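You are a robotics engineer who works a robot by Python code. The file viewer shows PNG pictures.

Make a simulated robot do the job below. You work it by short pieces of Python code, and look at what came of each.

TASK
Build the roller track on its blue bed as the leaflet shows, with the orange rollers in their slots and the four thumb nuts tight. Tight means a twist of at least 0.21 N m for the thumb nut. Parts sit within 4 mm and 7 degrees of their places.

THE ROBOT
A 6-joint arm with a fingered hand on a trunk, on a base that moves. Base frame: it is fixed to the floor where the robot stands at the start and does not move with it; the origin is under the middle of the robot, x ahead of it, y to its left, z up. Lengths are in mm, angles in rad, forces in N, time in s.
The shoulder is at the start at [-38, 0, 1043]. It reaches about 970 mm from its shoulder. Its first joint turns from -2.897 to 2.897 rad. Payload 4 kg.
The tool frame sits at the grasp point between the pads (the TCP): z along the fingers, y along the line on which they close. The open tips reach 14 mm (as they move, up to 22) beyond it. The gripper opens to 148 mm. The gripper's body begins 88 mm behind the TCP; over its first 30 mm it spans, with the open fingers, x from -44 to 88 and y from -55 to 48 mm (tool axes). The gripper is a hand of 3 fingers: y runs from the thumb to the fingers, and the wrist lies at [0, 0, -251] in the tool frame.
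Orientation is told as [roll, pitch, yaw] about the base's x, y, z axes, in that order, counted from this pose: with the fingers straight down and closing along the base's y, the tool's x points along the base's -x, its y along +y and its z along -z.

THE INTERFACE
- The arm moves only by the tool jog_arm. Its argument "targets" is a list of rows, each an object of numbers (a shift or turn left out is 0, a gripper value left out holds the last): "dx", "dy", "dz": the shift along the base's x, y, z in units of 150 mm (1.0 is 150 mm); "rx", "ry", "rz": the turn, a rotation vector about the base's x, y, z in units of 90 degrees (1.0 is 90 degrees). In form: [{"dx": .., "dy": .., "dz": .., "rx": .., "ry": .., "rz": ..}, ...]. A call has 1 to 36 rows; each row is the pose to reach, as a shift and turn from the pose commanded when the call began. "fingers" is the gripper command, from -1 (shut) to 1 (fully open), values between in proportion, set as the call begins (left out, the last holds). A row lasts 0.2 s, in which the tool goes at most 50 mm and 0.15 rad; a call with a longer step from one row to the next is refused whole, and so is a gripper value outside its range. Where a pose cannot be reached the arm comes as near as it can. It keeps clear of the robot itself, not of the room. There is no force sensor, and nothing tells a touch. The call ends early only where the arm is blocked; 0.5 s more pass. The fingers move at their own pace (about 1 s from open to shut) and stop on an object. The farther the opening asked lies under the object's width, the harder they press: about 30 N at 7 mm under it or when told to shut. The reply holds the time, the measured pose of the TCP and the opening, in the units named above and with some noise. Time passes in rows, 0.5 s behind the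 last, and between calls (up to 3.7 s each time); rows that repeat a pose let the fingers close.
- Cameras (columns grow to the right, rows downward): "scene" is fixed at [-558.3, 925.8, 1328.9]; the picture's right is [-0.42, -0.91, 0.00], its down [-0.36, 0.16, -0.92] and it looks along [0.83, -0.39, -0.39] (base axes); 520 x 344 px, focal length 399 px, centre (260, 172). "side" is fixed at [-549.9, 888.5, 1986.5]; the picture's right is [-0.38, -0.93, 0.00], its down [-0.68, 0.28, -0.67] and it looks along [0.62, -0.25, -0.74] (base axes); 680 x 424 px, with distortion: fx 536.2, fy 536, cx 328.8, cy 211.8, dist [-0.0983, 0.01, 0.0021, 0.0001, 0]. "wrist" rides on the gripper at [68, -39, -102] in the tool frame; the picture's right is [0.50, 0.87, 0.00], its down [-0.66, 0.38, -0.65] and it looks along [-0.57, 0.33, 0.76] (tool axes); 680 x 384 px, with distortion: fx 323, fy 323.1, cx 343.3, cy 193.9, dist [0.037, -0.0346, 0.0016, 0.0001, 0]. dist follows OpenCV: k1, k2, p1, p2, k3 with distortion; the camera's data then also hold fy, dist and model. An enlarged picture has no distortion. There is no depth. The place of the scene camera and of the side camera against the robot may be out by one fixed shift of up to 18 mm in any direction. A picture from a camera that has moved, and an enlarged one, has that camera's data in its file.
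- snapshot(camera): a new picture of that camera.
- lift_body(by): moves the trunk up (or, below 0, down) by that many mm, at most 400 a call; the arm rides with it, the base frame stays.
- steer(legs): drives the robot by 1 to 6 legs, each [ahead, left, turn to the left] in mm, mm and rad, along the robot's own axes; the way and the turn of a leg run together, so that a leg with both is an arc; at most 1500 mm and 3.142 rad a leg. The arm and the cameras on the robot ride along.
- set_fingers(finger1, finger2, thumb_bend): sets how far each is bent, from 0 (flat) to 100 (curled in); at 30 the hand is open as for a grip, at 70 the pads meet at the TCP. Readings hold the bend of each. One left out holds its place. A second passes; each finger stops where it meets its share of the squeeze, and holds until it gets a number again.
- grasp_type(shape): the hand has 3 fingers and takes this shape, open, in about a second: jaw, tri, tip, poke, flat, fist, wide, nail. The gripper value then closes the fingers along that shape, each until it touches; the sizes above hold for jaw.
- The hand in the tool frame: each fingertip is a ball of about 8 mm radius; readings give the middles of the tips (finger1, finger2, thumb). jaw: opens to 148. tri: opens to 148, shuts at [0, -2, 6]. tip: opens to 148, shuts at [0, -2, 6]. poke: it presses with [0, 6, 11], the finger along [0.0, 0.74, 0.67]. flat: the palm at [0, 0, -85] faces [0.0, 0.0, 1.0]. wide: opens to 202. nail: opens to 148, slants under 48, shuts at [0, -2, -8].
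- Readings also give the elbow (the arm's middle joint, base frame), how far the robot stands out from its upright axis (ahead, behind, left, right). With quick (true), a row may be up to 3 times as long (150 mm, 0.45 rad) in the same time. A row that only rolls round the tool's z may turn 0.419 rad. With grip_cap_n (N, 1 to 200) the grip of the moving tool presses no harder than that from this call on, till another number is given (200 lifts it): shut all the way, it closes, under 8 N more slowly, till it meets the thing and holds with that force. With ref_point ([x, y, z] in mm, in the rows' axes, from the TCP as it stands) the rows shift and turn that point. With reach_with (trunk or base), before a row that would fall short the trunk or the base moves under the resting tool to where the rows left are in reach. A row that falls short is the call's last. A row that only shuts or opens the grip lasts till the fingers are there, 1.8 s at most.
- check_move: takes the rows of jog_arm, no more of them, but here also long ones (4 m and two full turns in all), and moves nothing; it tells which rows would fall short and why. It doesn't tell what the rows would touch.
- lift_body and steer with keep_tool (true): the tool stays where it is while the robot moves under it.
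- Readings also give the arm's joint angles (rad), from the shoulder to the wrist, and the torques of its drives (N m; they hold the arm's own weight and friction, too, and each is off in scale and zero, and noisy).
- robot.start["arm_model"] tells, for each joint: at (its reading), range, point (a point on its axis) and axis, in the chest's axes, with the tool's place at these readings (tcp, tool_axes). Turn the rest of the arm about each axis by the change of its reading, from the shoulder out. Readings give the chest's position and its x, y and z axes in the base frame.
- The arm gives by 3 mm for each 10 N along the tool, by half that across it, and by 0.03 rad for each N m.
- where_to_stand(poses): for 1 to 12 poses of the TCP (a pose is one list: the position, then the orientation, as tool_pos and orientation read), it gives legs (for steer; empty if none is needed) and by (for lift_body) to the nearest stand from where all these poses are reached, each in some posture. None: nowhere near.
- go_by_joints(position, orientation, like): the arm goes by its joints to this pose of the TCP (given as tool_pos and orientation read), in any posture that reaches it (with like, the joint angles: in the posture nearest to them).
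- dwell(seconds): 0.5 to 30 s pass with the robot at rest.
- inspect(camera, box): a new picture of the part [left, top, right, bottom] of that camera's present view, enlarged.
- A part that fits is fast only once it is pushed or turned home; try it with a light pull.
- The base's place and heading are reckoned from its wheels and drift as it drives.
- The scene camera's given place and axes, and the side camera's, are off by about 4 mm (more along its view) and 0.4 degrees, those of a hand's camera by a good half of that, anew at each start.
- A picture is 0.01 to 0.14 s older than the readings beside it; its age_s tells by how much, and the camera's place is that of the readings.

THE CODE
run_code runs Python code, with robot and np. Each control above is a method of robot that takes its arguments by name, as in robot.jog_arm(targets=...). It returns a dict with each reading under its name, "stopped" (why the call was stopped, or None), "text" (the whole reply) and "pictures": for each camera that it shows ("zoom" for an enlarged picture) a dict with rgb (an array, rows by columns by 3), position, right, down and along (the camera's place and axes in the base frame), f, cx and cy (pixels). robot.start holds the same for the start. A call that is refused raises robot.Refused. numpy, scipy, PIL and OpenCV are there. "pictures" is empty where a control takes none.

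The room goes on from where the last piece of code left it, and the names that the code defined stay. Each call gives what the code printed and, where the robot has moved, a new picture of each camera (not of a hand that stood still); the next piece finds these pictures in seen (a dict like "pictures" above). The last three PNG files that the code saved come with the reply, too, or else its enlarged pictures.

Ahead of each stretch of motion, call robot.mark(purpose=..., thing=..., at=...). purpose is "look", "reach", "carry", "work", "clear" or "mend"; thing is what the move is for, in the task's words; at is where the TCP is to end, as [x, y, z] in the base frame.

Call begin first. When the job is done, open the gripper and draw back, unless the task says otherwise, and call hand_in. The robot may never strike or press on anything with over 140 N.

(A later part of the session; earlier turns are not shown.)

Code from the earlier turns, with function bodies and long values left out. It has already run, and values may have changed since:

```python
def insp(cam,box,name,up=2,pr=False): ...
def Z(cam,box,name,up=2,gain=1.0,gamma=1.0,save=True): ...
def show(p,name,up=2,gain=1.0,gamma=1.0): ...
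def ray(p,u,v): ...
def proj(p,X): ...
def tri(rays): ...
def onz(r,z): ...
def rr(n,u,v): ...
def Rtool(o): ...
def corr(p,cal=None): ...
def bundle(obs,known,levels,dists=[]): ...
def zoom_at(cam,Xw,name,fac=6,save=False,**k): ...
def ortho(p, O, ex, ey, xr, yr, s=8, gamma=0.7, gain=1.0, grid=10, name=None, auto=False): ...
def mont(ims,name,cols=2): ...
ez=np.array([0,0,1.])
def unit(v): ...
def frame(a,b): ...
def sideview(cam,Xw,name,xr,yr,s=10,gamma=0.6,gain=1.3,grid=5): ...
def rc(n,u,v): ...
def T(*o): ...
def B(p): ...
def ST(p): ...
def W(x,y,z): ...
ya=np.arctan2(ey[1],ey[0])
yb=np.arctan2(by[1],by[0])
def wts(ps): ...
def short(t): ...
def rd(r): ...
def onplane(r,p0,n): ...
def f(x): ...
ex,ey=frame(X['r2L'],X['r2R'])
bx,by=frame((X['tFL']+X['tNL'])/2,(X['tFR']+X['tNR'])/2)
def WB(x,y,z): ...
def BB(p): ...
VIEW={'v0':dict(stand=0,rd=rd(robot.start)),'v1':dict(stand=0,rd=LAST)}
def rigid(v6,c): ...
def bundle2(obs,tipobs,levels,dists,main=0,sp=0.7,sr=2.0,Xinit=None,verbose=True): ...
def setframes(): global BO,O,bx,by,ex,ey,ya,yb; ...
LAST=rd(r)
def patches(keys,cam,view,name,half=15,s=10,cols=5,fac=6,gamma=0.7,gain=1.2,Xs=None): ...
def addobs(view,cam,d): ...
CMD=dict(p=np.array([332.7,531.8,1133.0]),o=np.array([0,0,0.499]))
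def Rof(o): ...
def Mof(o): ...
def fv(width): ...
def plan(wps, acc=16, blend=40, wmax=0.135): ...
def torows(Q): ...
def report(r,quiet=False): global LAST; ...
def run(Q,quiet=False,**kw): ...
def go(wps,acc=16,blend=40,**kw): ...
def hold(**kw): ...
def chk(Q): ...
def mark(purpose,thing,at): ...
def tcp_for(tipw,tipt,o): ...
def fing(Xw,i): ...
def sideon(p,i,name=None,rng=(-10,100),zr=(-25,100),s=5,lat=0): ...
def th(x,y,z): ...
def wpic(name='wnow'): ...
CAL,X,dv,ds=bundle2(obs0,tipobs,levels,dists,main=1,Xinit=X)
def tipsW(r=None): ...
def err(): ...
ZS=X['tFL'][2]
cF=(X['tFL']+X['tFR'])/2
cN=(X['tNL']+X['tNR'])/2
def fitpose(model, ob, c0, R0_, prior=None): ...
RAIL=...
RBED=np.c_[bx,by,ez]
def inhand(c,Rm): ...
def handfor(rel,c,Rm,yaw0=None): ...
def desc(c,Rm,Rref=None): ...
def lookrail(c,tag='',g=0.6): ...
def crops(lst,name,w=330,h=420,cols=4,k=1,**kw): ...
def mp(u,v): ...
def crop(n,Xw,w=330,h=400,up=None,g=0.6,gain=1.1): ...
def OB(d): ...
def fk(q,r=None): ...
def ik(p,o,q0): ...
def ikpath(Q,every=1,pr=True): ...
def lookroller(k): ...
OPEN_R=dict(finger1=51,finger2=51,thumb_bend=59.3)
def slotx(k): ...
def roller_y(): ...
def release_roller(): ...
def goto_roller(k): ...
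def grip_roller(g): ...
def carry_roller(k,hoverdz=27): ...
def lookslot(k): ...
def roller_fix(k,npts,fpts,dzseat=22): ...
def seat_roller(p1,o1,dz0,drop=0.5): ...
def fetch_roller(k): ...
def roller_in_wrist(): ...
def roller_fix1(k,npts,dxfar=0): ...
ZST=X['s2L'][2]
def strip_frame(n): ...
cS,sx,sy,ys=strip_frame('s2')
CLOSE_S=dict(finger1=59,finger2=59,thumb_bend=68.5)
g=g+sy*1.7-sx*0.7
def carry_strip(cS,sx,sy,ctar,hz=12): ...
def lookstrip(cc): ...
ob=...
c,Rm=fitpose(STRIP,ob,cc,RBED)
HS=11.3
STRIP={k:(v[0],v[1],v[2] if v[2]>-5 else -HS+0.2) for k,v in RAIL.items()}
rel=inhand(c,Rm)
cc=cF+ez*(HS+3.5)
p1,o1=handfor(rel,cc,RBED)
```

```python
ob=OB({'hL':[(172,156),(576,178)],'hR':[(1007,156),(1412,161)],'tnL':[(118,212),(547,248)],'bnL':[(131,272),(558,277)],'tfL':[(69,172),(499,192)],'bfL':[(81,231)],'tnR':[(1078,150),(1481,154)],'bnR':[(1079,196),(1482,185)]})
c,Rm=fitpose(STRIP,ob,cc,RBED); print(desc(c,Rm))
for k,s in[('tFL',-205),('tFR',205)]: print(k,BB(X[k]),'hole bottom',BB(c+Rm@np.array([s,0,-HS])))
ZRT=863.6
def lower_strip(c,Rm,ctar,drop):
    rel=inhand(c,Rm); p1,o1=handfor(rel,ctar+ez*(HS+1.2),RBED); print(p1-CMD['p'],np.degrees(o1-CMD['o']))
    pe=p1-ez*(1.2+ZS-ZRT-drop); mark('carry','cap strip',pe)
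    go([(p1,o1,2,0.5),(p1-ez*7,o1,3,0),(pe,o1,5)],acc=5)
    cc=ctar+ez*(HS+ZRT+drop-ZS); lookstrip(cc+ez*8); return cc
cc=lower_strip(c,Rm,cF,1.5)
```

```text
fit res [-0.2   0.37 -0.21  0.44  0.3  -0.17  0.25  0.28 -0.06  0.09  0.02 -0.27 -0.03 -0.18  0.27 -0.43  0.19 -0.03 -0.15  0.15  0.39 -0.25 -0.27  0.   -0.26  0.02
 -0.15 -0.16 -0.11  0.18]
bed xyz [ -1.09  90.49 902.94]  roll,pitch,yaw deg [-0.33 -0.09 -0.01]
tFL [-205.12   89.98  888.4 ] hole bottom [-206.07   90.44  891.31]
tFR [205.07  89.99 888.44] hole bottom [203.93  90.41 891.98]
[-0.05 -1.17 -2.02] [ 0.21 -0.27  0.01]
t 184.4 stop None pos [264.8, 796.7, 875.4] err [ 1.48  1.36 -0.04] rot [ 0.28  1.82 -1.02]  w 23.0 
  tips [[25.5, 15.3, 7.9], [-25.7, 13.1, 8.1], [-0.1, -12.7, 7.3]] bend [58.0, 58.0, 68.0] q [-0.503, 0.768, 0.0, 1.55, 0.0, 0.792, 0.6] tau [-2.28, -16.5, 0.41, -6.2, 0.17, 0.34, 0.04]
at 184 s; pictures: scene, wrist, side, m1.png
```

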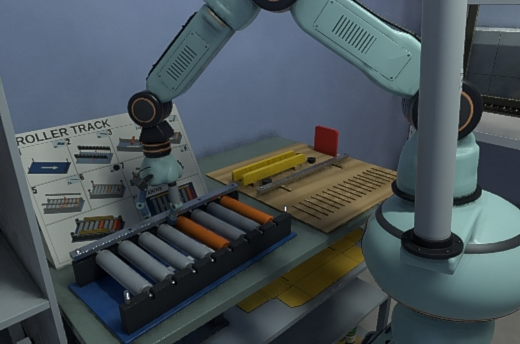

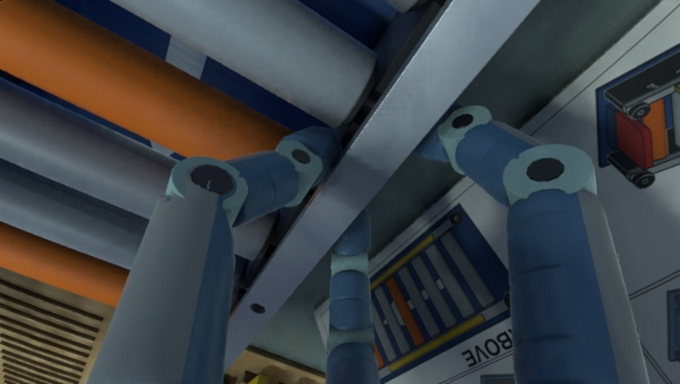

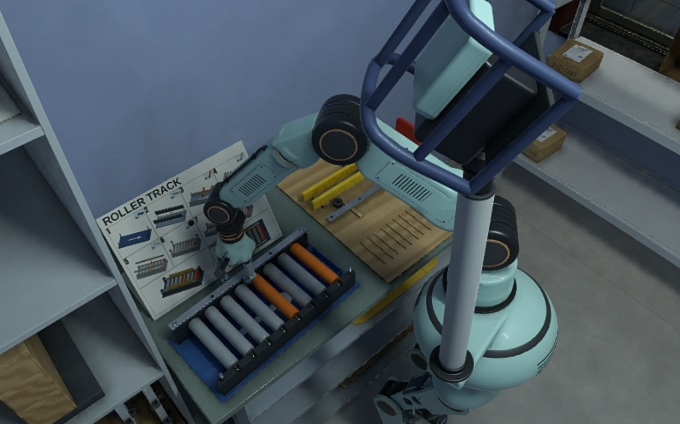

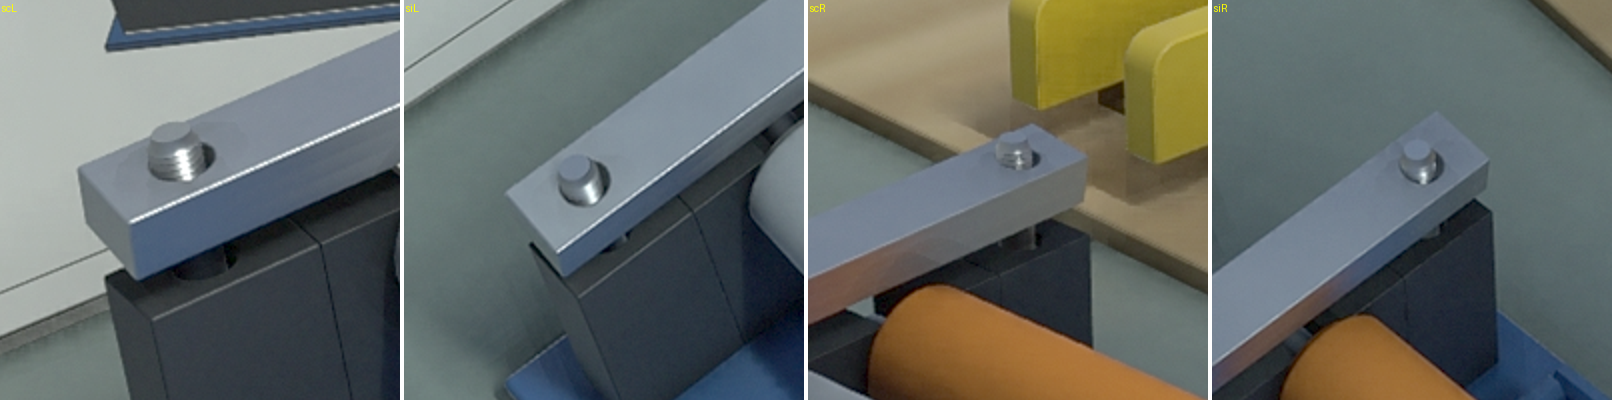

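```python
mark('clear','cap strip',CMD['p']+ez*50)
report(robot.set_fingers(**OPEN_R)); lookstrip(cc+ez*8)
```

```text
t 185.5 stop None pos [263.8, 794.5, 875.8] err [ 0.48 -0.84  0.36] rot [ 0.28  1.82 -1.02]  w 48.3 
  tips [[38.3, 22.6, 6.2], [-37.9, 21.2, 7.2], [-0.6, -28.4, 4.6]] bend [51.0, 51.0, 58.0] q [-0.503, 0.768, 0.0, 1.552, 0.002, 0.791, 0.597] tau [-1.35, -16.51, 0.05, -6.35, 0.17, -0.05, -0.05]
at 186 s; pictures: scene, wrist, side, m1.png
```

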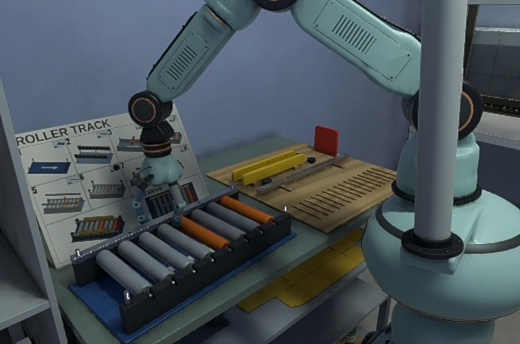

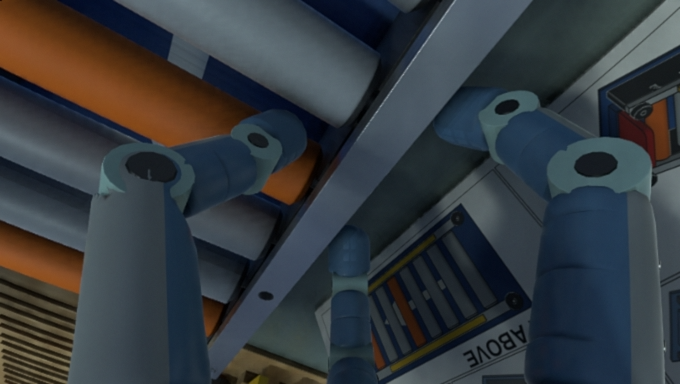

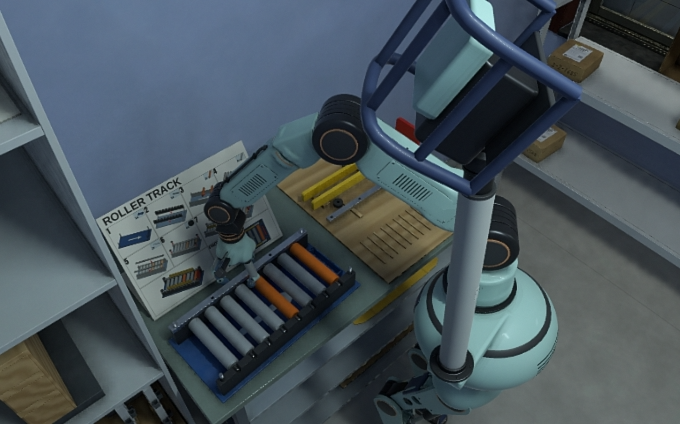

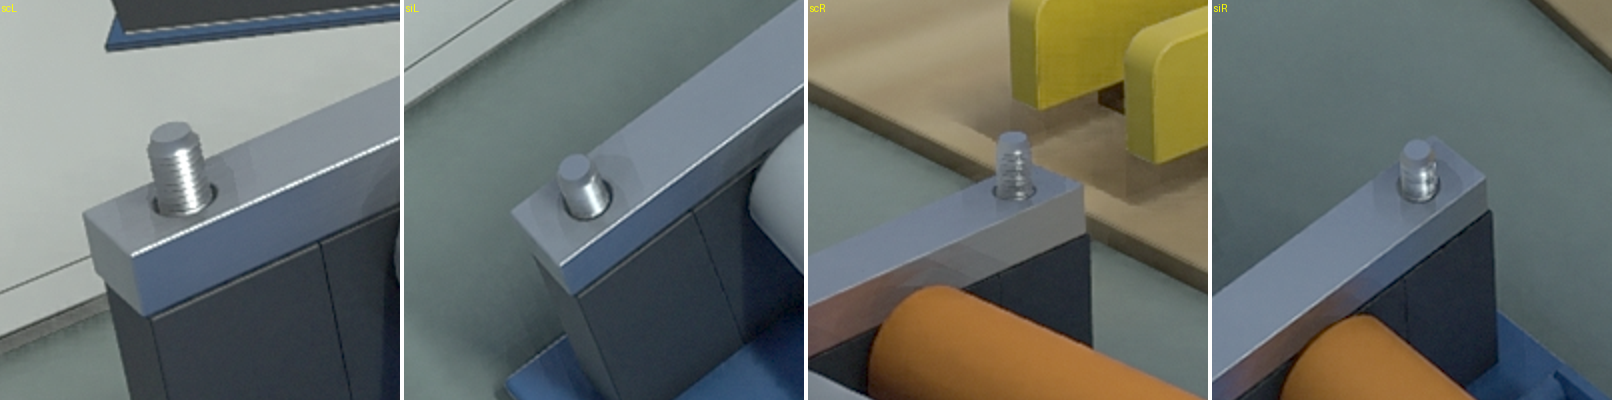

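```python
cS,sx,sy,ys=strip_frame('s1')
g=cS-sy*1.9-sx*0.7+ez*0.5; p0=CMD['p'].copy()
Q=plan([(p0+ez*16+by*1.5,None,10,6),(np.r_[p0[:2],930],None,32),(W(-60,-215,938),[0,0,ys],45),(g+ez*80-ex*10,[0,0,ys],45),(g+ez*20,[0,0,ys],18,0),(g,[0,0,ys],6)],blend=45); print(len(Q))
mark('reach','cap strip',g); run(Q)
print([(np.c_[sx,sy,ez].T@(t-cS)) for t in tipsW()])
assert err()[2]<3 and max(abs(t[2]-6) for t in LAST['fingertips'])<2.5
report(robot.set_fingers(**CLOSE_S))
cc=carry_strip(cS,sx,sy,cN,10); lookstrip(cc)
```

```text
21
t 190.1 stop None pos [465.3, 300.6, 827.6] err [ 0.02  0.86 -0.53] rot [-2.54  1.25  5.11]  w 47.6 
  tips [[38.1, 21.2, 7.2], [-36.6, 21.5, 6.4], [-0.6, -28.4, 4.6]] bend [51.0, 51.0, 58.0] q [0.543, 0.73, 0.0, 1.855, 0.122, 0.466, -0.48] tau [0.03, -15.29, 0.38, -4.78, 0.16, -0.05, -0.03]
[array([-39.71,  19.38,  -7.35]), array([34.99, 20.07, -6.4 ]), array([ -0.76, -30.01,  -4.57])]
t 191.5 stop None pos [466.0, 299.4, 826.5] err [ 0.72 -0.34 -1.63] rot [-0.64  1.89  5.11]  w 22.5 
  tips [[24.4, 16.5, 5.4], [-24.2, 16.2, 5.1], [0.6, -11.9, 6.1]] bend [59.0, 59.0, 68.0] q [0.543, 0.731, 0.0, 1.855, 0.124, 0.466, -0.482] tau [0.97, -16.2, -0.11, -5.77, 0.12, 0.05, -0.06]
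rows 24 2.328383430837596 0.46786472953584085
t 196.8 stop None pos [94.6, 727.9, 911.2] err [-0.88  1.23  0.92] rot [-1.14  2.77 -4.72]  w 22.3 
  tips [[24.4, 16.5, 4.8], [-24.2, 16.2, 5.1], [0.6, -11.9, 6.1]] bend [59.0, 59.0, 68.0] q [-0.794, 0.457, 0.0, 2.112, -0.161, 0.503, 1.044] tau [-1.13, -13.32, 0.04, -5.55, 0.15, -0.07, -0.11]
at 197 s; pictures: scene, wrist, side, m1.png
```

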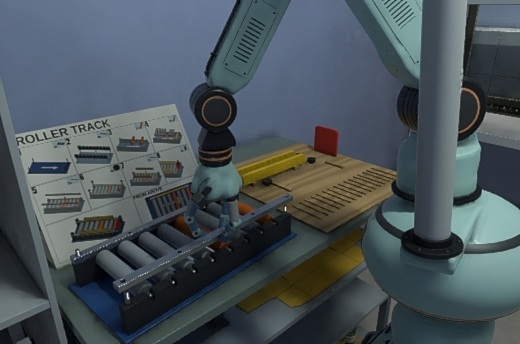

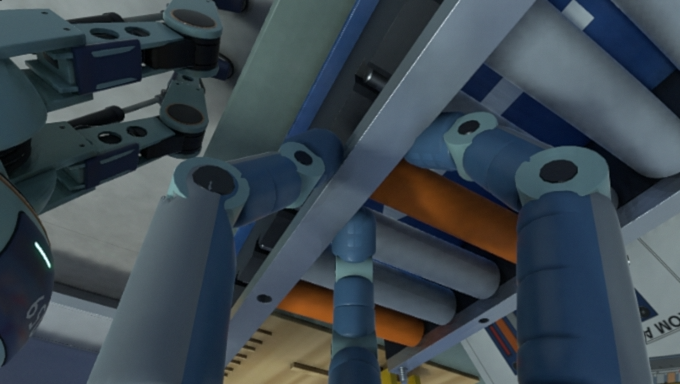

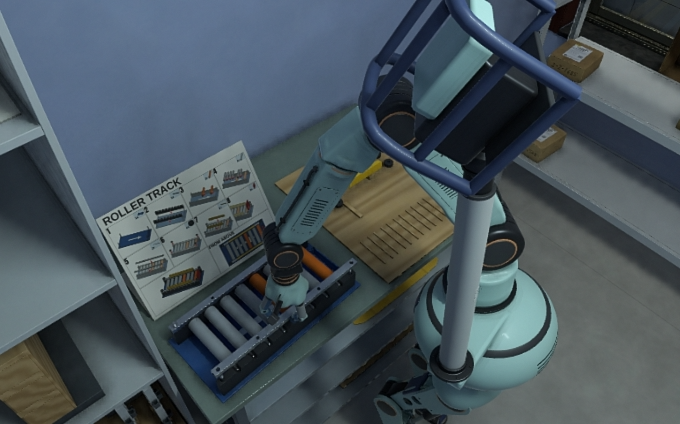

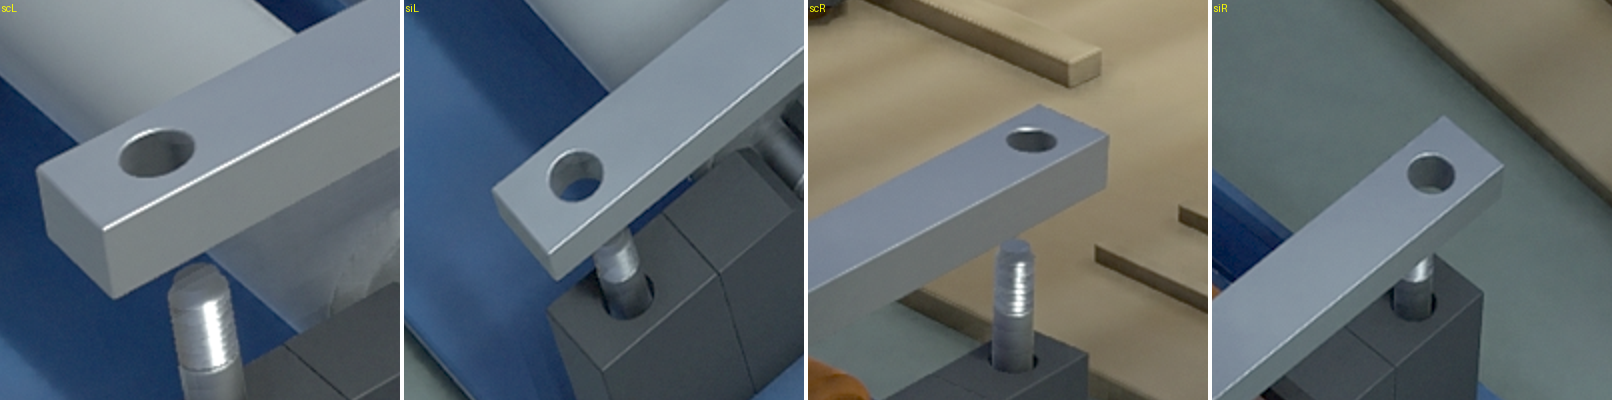

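```python
ob=OB({'hL':[(157,152),(575,174)],'hR':[(1031,139),(1431,173)],'tnL':[(102,231),(546,253)],'bnL':[(114,298),(556,279)],'tfL':[(37,170),(492,190)],'bfL':[(48,236)],'tnR':[(1109,136),(1503,166)],'bnR':[(1107,186),(1501,195)]})
c,Rm=fitpose(STRIP,ob,cc,RBED); print(desc(c,Rm))
for k,s in[('tNL',-205),('tNR',205)]: print(k,BB(X[k]),'hole bottom',BB(c+Rm@np.array([s,0,-HS])))
rel=inhand(c,Rm); cc=cN+ez*(HS+3.5)
p1,o1=handfor(rel,cc,RBED); print(p1-CMD['p'],np.degrees(o1-CMD['o']))
go([(p1,o1,6)]); lookstrip(cc)
```

```text
fit res [-0.37  0.48 -0.2   0.37  0.16  0.12  0.16  0.41  0.01  0.03  0.26 -0.09 -0.04 -0.4   0.08 -0.38  0.26  0.18  0.11 -0.31  0.39 -0.2  -0.3  -0.37 -0.08  0.2
 -0.3  -0.46 -0.16  0.44]
bed xyz [ -1.57 -90.69 911.03]  roll,pitch,yaw deg [ 1.19 -0.86 -1.24]
tNL [-205.03  -89.98  888.46] hole bottom [-206.32  -86.    896.71]
tNR [205.07 -89.99 888.41] hole bottom [203.53 -94.91 902.76]
[ 1.28 -1.21 -7.79] [0.32 1.44 1.24]
t 197.6 stop None pos [97.1, 726.6, 902.6] err [0.34 1.15 0.11] rot [ 1.39 -1.21  1.82]  w 22.3 
  tips [[24.4, 16.5, 4.8], [-24.2, 16.2, 5.1], [0.6, -11.9, 6.1]] bend [59.0, 59.0, 68.0] q [-0.773, 0.473, 0.0, 2.115, -0.113, 0.48, 0.953] tau [-1.44, -13.68, 0.08, -5.89, 0.11, -0.07, 0.01]
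at 198 s; pictures: scene, wrist, side, m1.png
```

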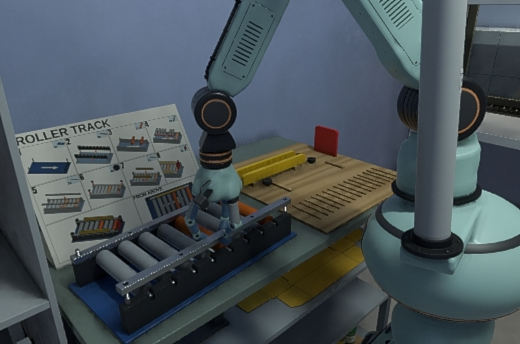

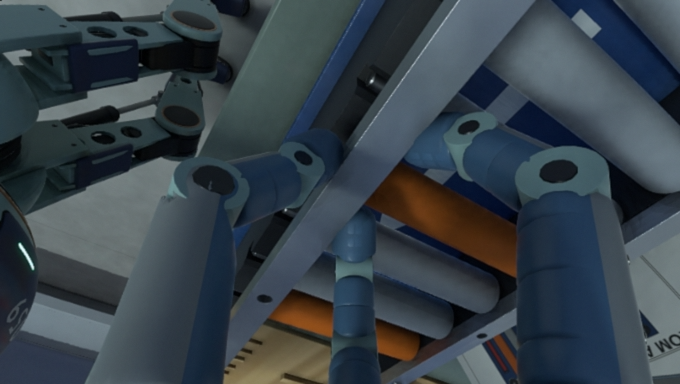

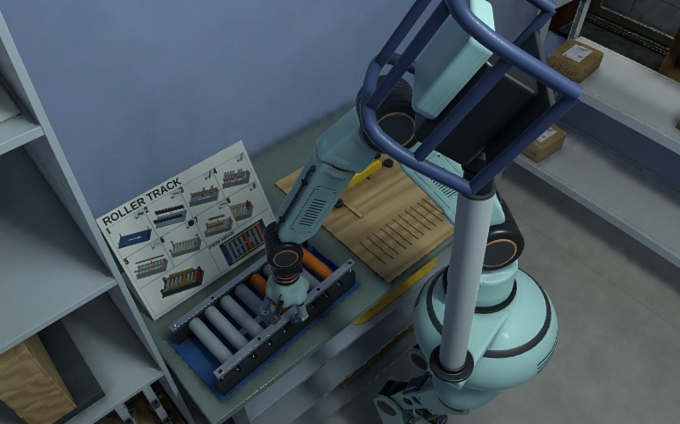

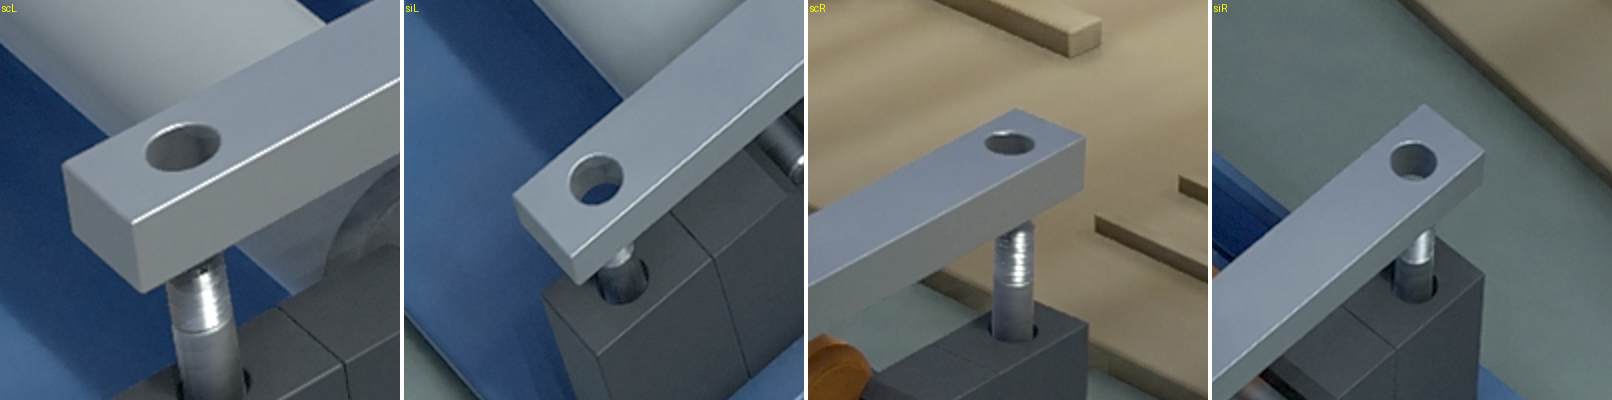

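```python
ob=OB({'hL':[(183,146),(596,179)],'hR':[(1009,142),(1413,160)],'tnL':[(133,224),(569,258)],'bnL':[(143,293),(578,285)],'tfL':[(63,165),(513,196)],'bfL':[(73,233)],'tnR':[(1085,138),(1484,153)],'bnR':[(1084,188),(1482,182)]})
c,Rm=fitpose(STRIP,ob,cc,RBED); print(desc(c,Rm))
for k,s in[('tNL',-205),('tNR',205)]: print(k,BB(X[k]),'hole bottom',BB(c+Rm@np.array([s,0,-HS])))
cc=lower_strip(c,Rm,cN,9)
```

```text
fit res [-0.31  0.5  -0.25  0.39  0.14  0.12  0.2   0.48 -0.16  0.09  0.25 -0.13 -0.07 -0.49  0.15 -0.47  0.26  0.26  0.11 -0.14  0.39 -0.28 -0.19 -0.28 -0.02  0.02
 -0.39 -0.41 -0.12  0.35]
bed xyz [  0.14 -89.71 904.1 ]  roll,pitch,yaw deg [0.65 0.02 0.35]
tNL [-205.03  -89.98  888.46] hole bottom [-204.86  -90.82  892.85]
tNR [205.07 -89.99 888.41] hole bottom [205.14 -88.34 892.74]
[-0.33  0.01 -3.14] [-0.25  0.59 -0.35]
t 199.4 stop None pos [96.9, 726.0, 887.9] err [0.47 0.54 5.55] rot [ 4.32 -0.24 -0.97]  w 24.2 
  tips [[25.0, 16.7, 6.3], [-23.9, 15.9, 5.6], [0.4, -14.2, 7.2]] bend [58.0, 59.0, 68.0] q [-0.764, 0.511, 0.0, 2.112, -0.098, 0.447, 0.941] tau [-1.98, -9.42, 0.46, -2.14, 0.31, 0.45, -0.04]
at 199 s; pictures: scene, wrist, side, m1.png
```

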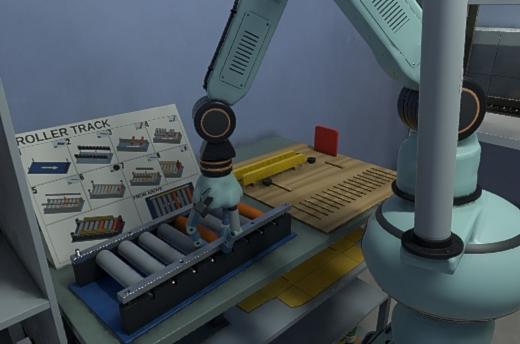

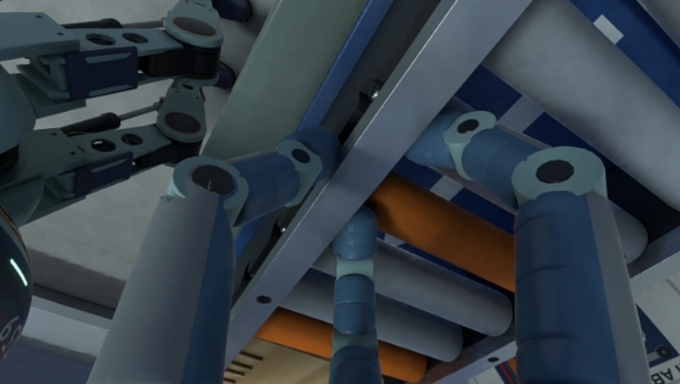

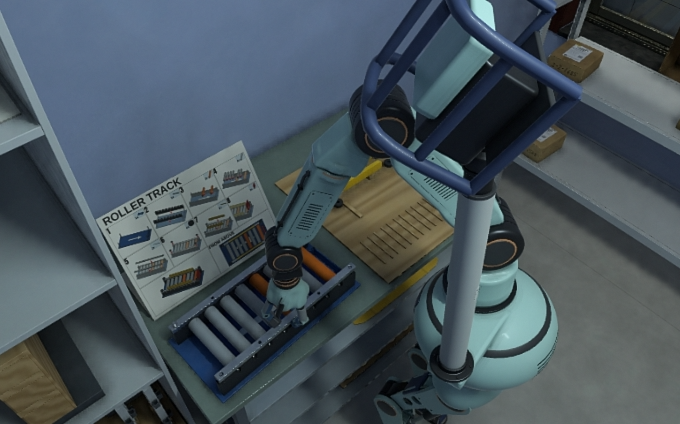

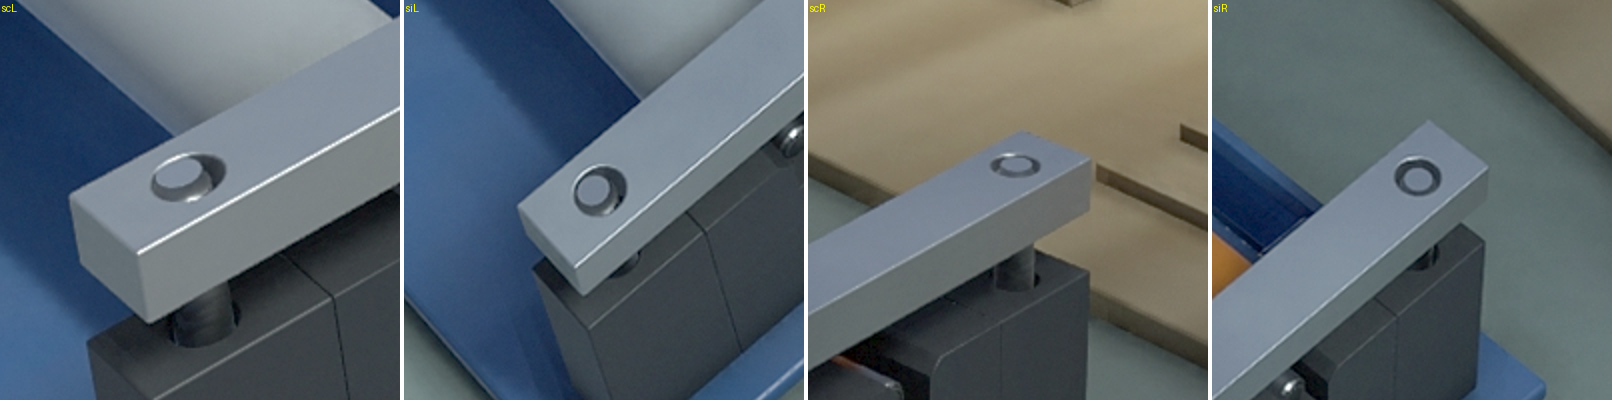

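```python
mark('clear','cap strip',CMD['p']+ez*50)
go([(CMD['p']+ez*6.5+by*2,None,3)],fingers=fv(56),acc=3); lookstrip(cc+ez*0)
```

```text
t 200.5 stop None pos [98.4, 725.8, 888.2] err [ 0.12 -0.43 -0.65] rot [ 1.69  0.8  -0.94]  w 61.4 
  tips [[35.5, 21.1, 6.0], [-34.3, 21.0, 5.6], [-0.3, -36.8, 6.4]] bend [52.0, 52.0, 54.0] q [-0.763, 0.508, 0.0, 2.108, -0.094, 0.456, 0.934] tau [-1.21, -12.91, 0.01, -4.76, 0.15, 0.1, -0.1]
at 200 s; pictures: scene, wrist, side, m1.png
```

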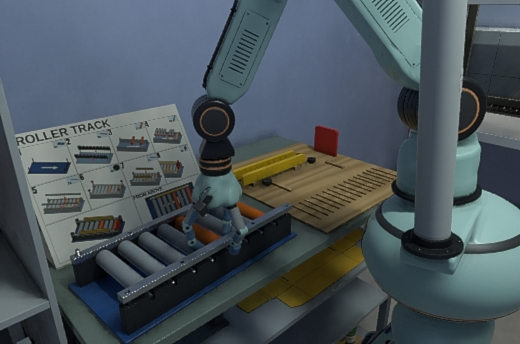

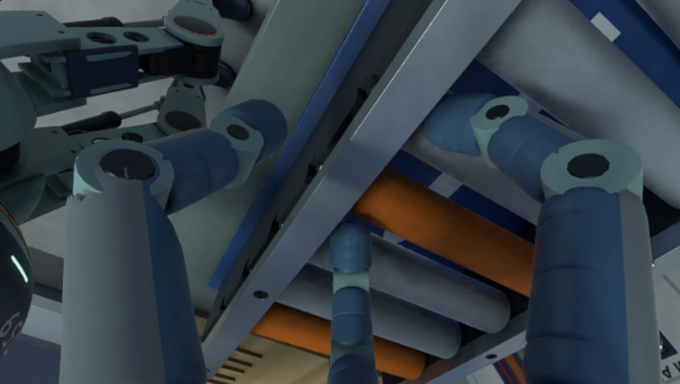

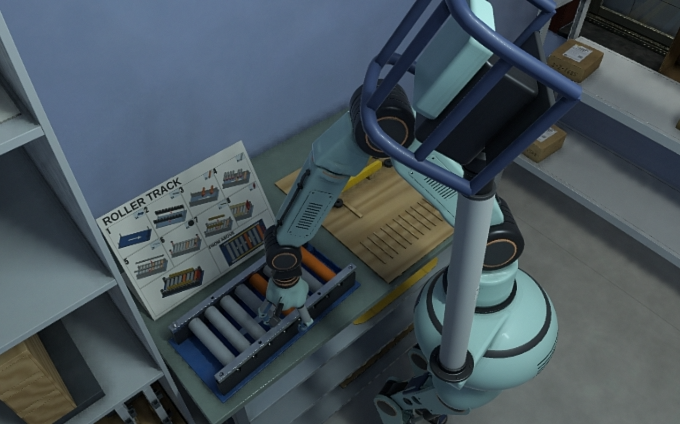

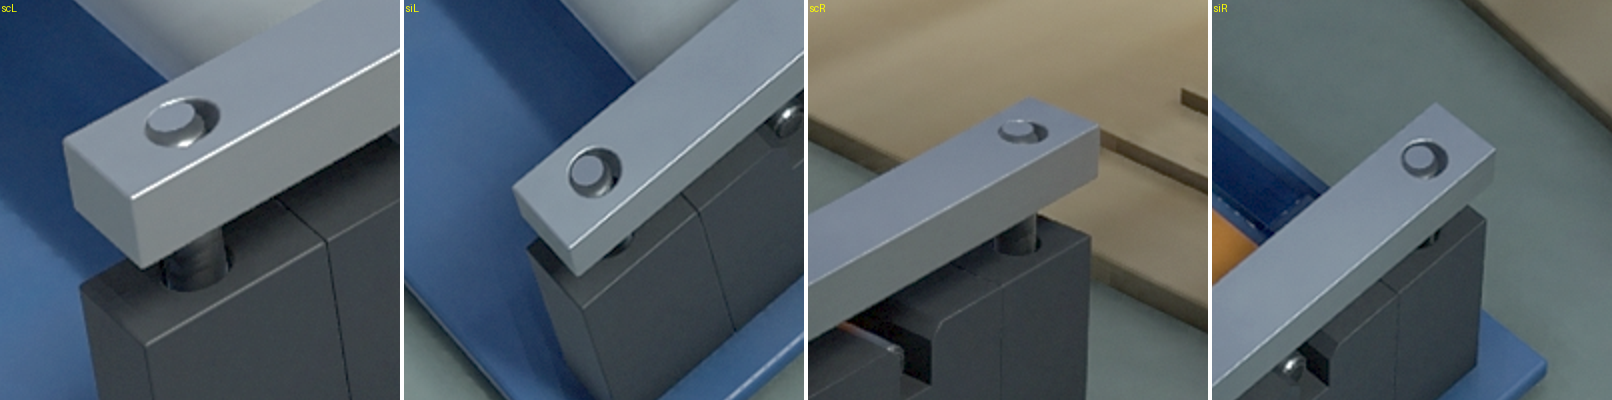

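```python
go([(CMD['p']+ez*2+by*6,None,4)]); lookstrip(cc+ez*0)
```

```text
t 201.4 stop None pos [104.0, 728.4, 889.0] err [ 0.18 -0.13 -1.85] rot [ 1.69  0.8  -0.94]  w 57.1 
  tips [[30.5, 18.4, 6.0], [-30.9, 18.3, 6.1], [-0.3, -36.8, 6.4]] bend [55.0, 55.0, 54.0] q [-0.75, 0.51, 0.0, 2.096, -0.089, 0.466, 0.918] tau [-1.41, -13.22, 0.13, -5.17, 0.04, -0.1, -0.03]
at 201 s; pictures: scene, wrist, side, m1.png
```

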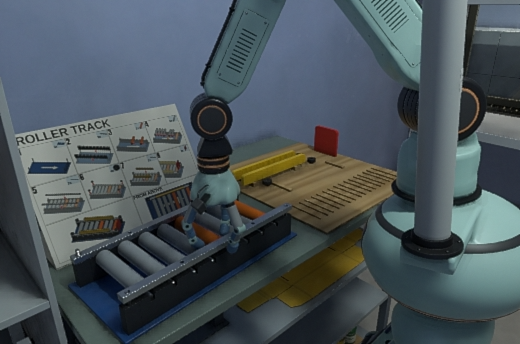

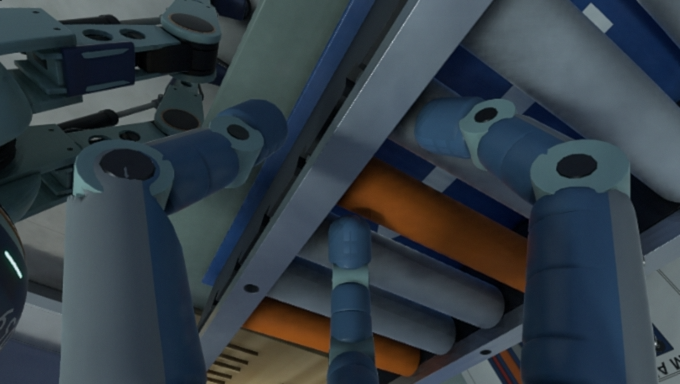

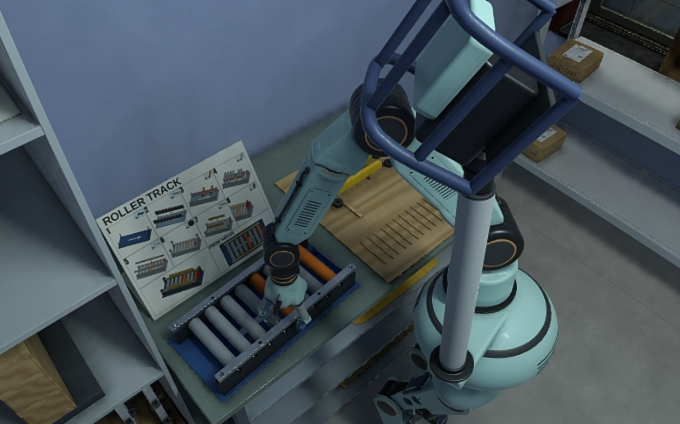

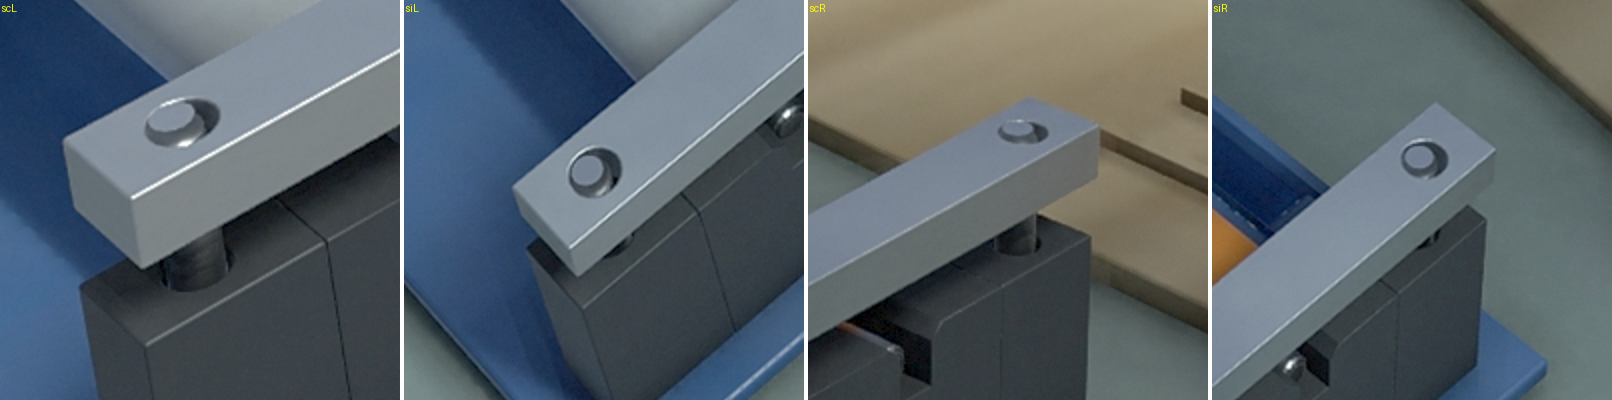

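```python
hl=T(mp(183,122),mp(595,172))[0]; hr=T(mp(1023,131),mp(1425,158))[0]; print(BB(hl),BB(hr))
tt=np.array(LAST['fingertips'][2]); o=CMD['o'].copy(); ztop=(hl[2]+hr[2])/2
def thb(x,y,z): return tcp_for(WB(x,y,z),tt,o)
p0=CMD['p'].copy()
mark('mend','cap strip',thb(-2,-88,885))
go([(p0+ez*19,None,9,5),(thb(0,-91,ztop+14),None,12,3),(thb(0,-91,ztop+8.5),None,3,0),(thb(-2.5,-88.5,ztop+7),None,1.5)],acc=8)
lookstrip(cc)
```

```text
[-204.26  -90.91  887.81] [205.98 -90.96 888.03]
t 203.4 stop None pos [131.4, 744.1, 899.6] err [-0.39 -1.22 -0.55] rot [1.41 3.95 0.11]  w 57.2 
  tips [[30.5, 18.4, 6.0], [-30.9, 18.3, 6.1], [-0.3, -36.8, 6.4]] bend [55.0, 55.0, 54.0] q [-0.705, 0.52, 0.0, 2.009, -0.068, 0.543, 0.852] tau [-1.25, -12.42, 0.27, -5.88, 0.13, -0.17, -0.07]
at 203 s; pictures: scene, wrist, side, m1.png
```

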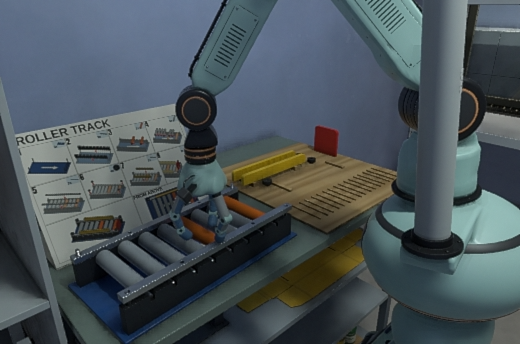

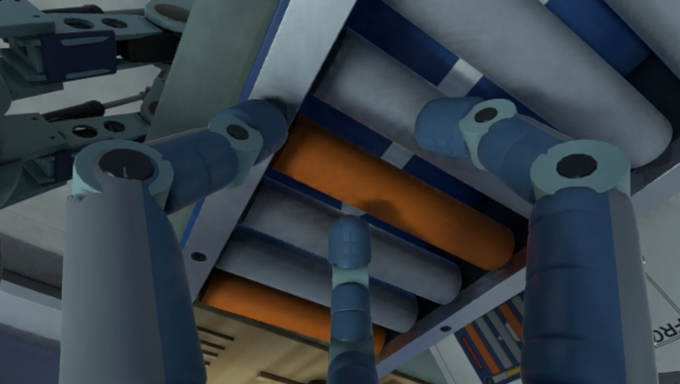

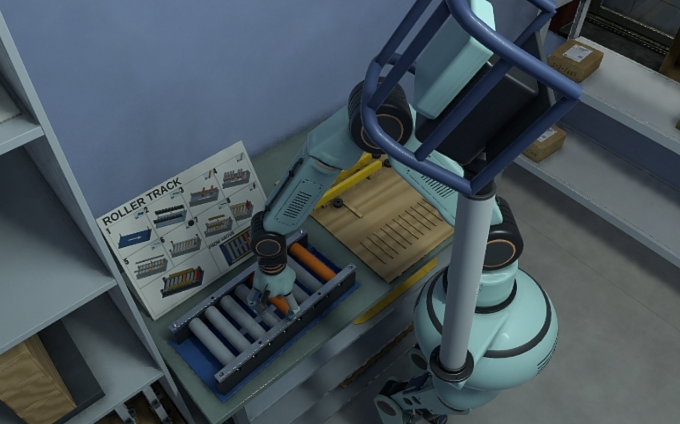

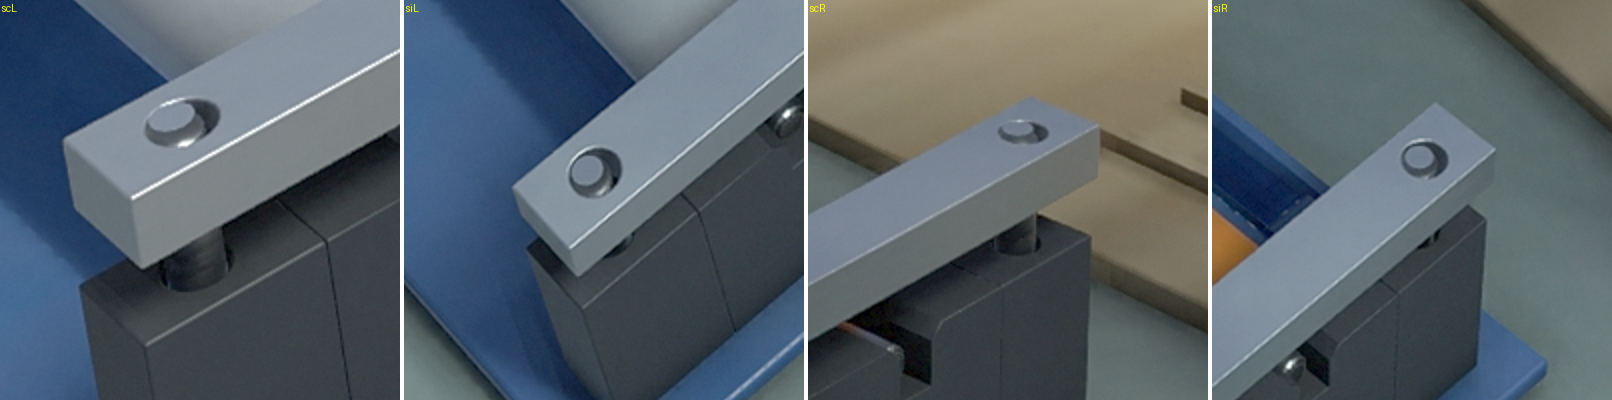

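```python
p0=CMD['p'].copy()
go([(p0-ez*3,None,2,0),(p0-ez*5-bx*2+by*2,None,1.5)],acc=8)
lookstrip(cc)
```

```text
t 204.7 stop None pos [132.9, 747.1, 895.8] err [ 0.03 -0.84  0.65] rot [ 1.29  1.72 -1.92]  w 54.9 
  tips [[30.5, 18.4, 6.0], [-30.9, 18.3, 6.1], [0.1, -37.0, 6.4]] bend [55.0, 55.0, 55.0] q [-0.705, 0.538, 0.0, 1.998, -0.072, 0.534, 0.855] tau [-1.45, -13.77, 0.4, -5.11, -0.02, -0.18, -0.02]
at 205 s; pictures: scene, wrist, side, m1.png
```

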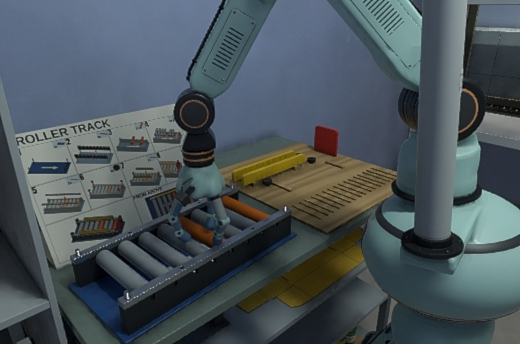

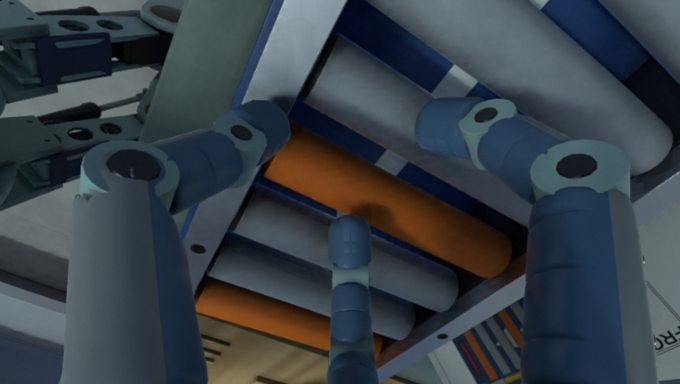

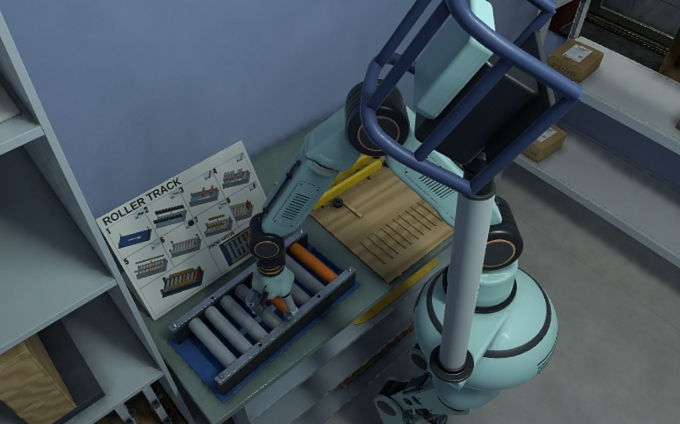

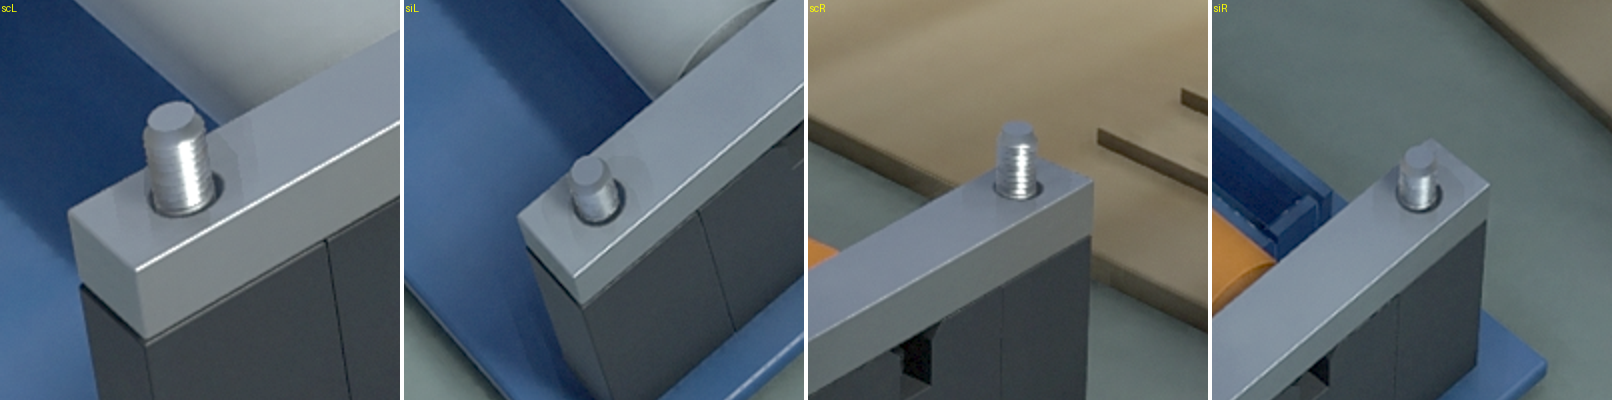

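```python
ZN=X['nD'][2]; print(ZN,[B(X[k]) for k in['nA','nB','nC','nD']])
def yaw_thumb(deg): return ya+np.radians(deg)-(2*np.pi if deg>90 else 0)
def goto_nut(k,deg,off=np.zeros(3),pre=[],width=36,hz=22):
    y=yaw_thumb(deg); g=X[k]+off+ez*0.3; hov=g+ez*hz; p0=CMD['p'].copy()
    Q=plan(pre+[(hov+ez*62-ex*8,[0,0,y],45),(hov,[0,0,y],16)],blend=45); q=ikpath(Q,pr=False); print('rows',len(Q),q[:,3].max(),q[:,5].min(),q[:,6].min(),q[:,6].max())
    mark('reach','thumb nut',g); run(Q,fingers=fv(width)); return g
p0=CMD['p'].copy()
g=goto_nut('nD',230,pre=[(p0+ez*40,None,20,15),(W(-60,-250,945),[0,0,ya-1.9],45)])
VIEW['v5']=dict(stand=1,rd=LAST)
patches(['nD','nC'],'wrist','v5','m1',half=28,s=8,cols=2,gamma=0.6,gain=1.3)
print([B(t) for t in tipsW()])
```

```text
825.6810895039073 [array([  55.27, -139.02,  825.71]), array([189.76, -29.47, 825.69]), array([295.14, -57.85, 825.73]), array([ 295.19, -113.05,  825.68])]
rows 21 2.21761596240663 0.5256877652782512 0.14668604625035284 0.8574885869429154
t 209.3 stop None pos [553.5, 232.1, 849.2] err [ 1.54 -0.68  1.22] rot [-0.57  1.3   2.07]  w 34.4 
  tips [[21.8, 12.5, 5.2], [-23.1, 13.3, 5.5], [-1.0, -25.4, 6.0]] bend [61.0, 60.0, 61.0] q [0.654, 0.855, 0.0, 1.475, 0.099, 0.726, 0.145] tau [0.83, -17.04, 0.32, -7.14, 0.03, -0.08, 0.07]
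[array([287.62, -88.24, 843.97]), array([ 322.58, -116.42,  843.71]), array([ 280.81, -131.94,  843.23])]
at 209 s; pictures: scene, wrist, side, m1.png
```

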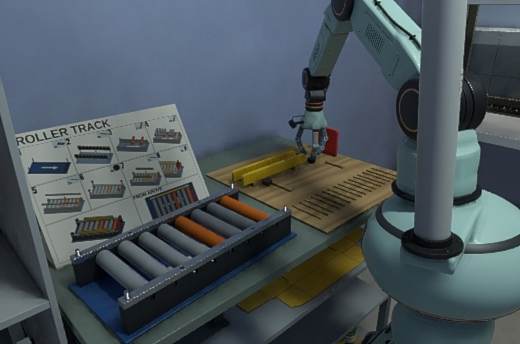

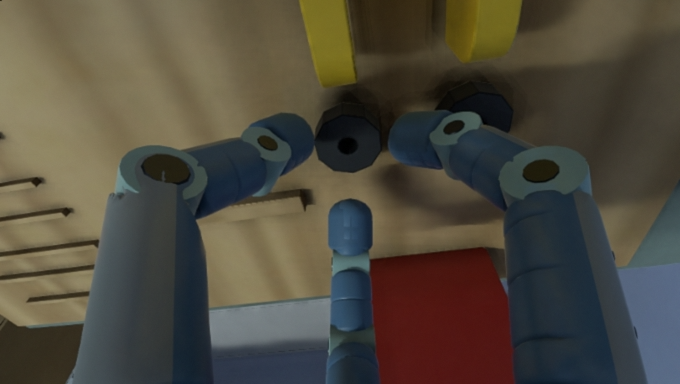

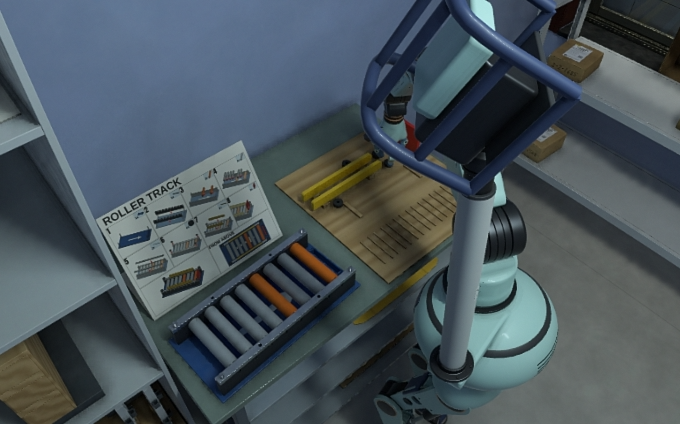

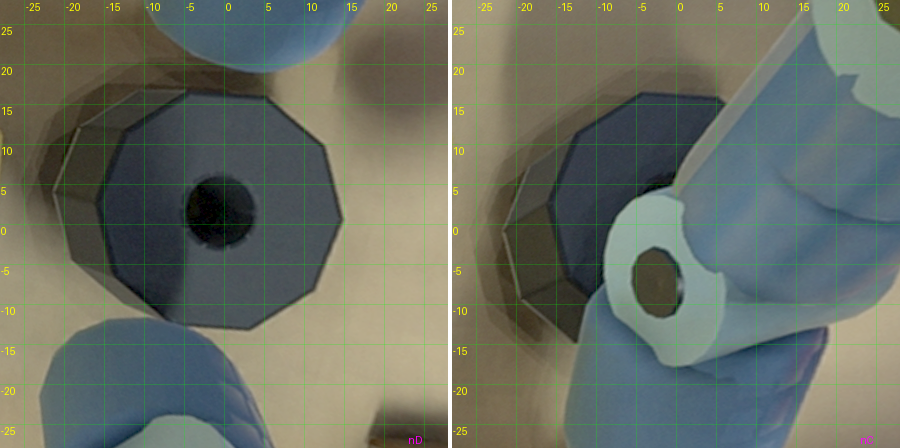

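```python
def grip_nut(g,w=19):
    go([(g+ez*14,None,6,2),(g,None,5)])
    assert err()[2]<3, 'blocked'
    hold(fingers=fv(w))
grip_nut(g-bx*1.4+by*0.5)
HN=17.8
def carry_nut(k,deg,via,hz=6):
    p0=CMD['p'].copy(); y=yaw_thumb(deg)+(yb-ya); hov=X[k]+ez*(HN+hz+0.3)
    wp=[(p0+ez*12,None,7,4),(p0+ez*80,None,28)]+[(v,[0,0,CMD['o'][2]+(y-CMD['o'][2])*f],45) for v,f in via]+[(hov+ez*30,[0,0,y],45),(hov,[0,0,y],12)]
    Q=plan(wp,acc=14,blend=45); q=ikpath(Q,pr=False); print('rows',len(Q),q[:,3].max(),q[:,3].min(),q[:,5].min(),q[-1])
    mark('carry','thumb nut',hov-ez*(hz+3)); run(Q)
def looknut(k,dz=12):
    for cam in['scene','side']: zoom_at(cam,X[k]+ez*dz,cam[:2]+'N')
    crops([(n,X[k]+ez*dz) for n in['scN','siN']],'m1',w=300,h=300,k=2,cols=2,g=0.55,gain=1.2)
carry_nut('tFR',50,[]); looknut('tFR')
Z('wrist',[270,80,430,220],'wz',gamma=0.55,up=1);
```

```text
t 210.6 stop None pos [552.7, 235.6, 826.2] err [0.82 1.34 0.22] rot [-0.57  1.3   2.07]  w 34.4 
  tips [[21.8, 12.5, 5.2], [-23.1, 13.3, 5.5], [-1.0, -25.4, 6.0]] bend [61.0, 60.0, 61.0] q [0.648, 0.895, 0.0, 1.471, 0.103, 0.689, 0.147] tau [0.84, -16.8, 0.12, -5.87, 0.13, -0.01, 0.02]
t 211.7 stop None pos [552.4, 235.6, 826.1] err [0.52 1.34 0.12] rot [-0.57  1.3   2.07]  w 26.3 
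  tips [[17.4, 9.5, 4.4], [-16.7, 8.9, 4.7], [0.6, -19.1, 5.5]] bend [64.0, 64.0, 63.0] q [0.648, 0.895, 0.0, 1.473, 0.103, 0.689, 0.147] tau [0.1, -17.55, 0.09, -6.21, 0.16, -0.01, 0.01]
rows 31 1.981297545188276 1.4759031033641536 0.5738172253844509 [-0.16  0.49  0.    1.97 -0.03  0.57 -2.15]
t 218.3 stop None pos [343.9, 607.7, 912.0] err [ 1.52  0.54 -0.54] rot [ 0.65 -1.26 -5.18]  w 26.9 
  tips [[17.0, 10.5, 4.5], [-16.0, 9.4, 5.0], [0.7, -18.4, 3.6]] bend [64.0, 64.0, 63.0] q [-0.162, 0.49, 0.0, 1.969, -0.033, 0.572, -2.143] tau [-0.65, -14.28, 0.37, -6.05, 0.07, -0.07, -0.01]
at 218 s; pictures: scene, wrist, side, m1.png, wz.png
```

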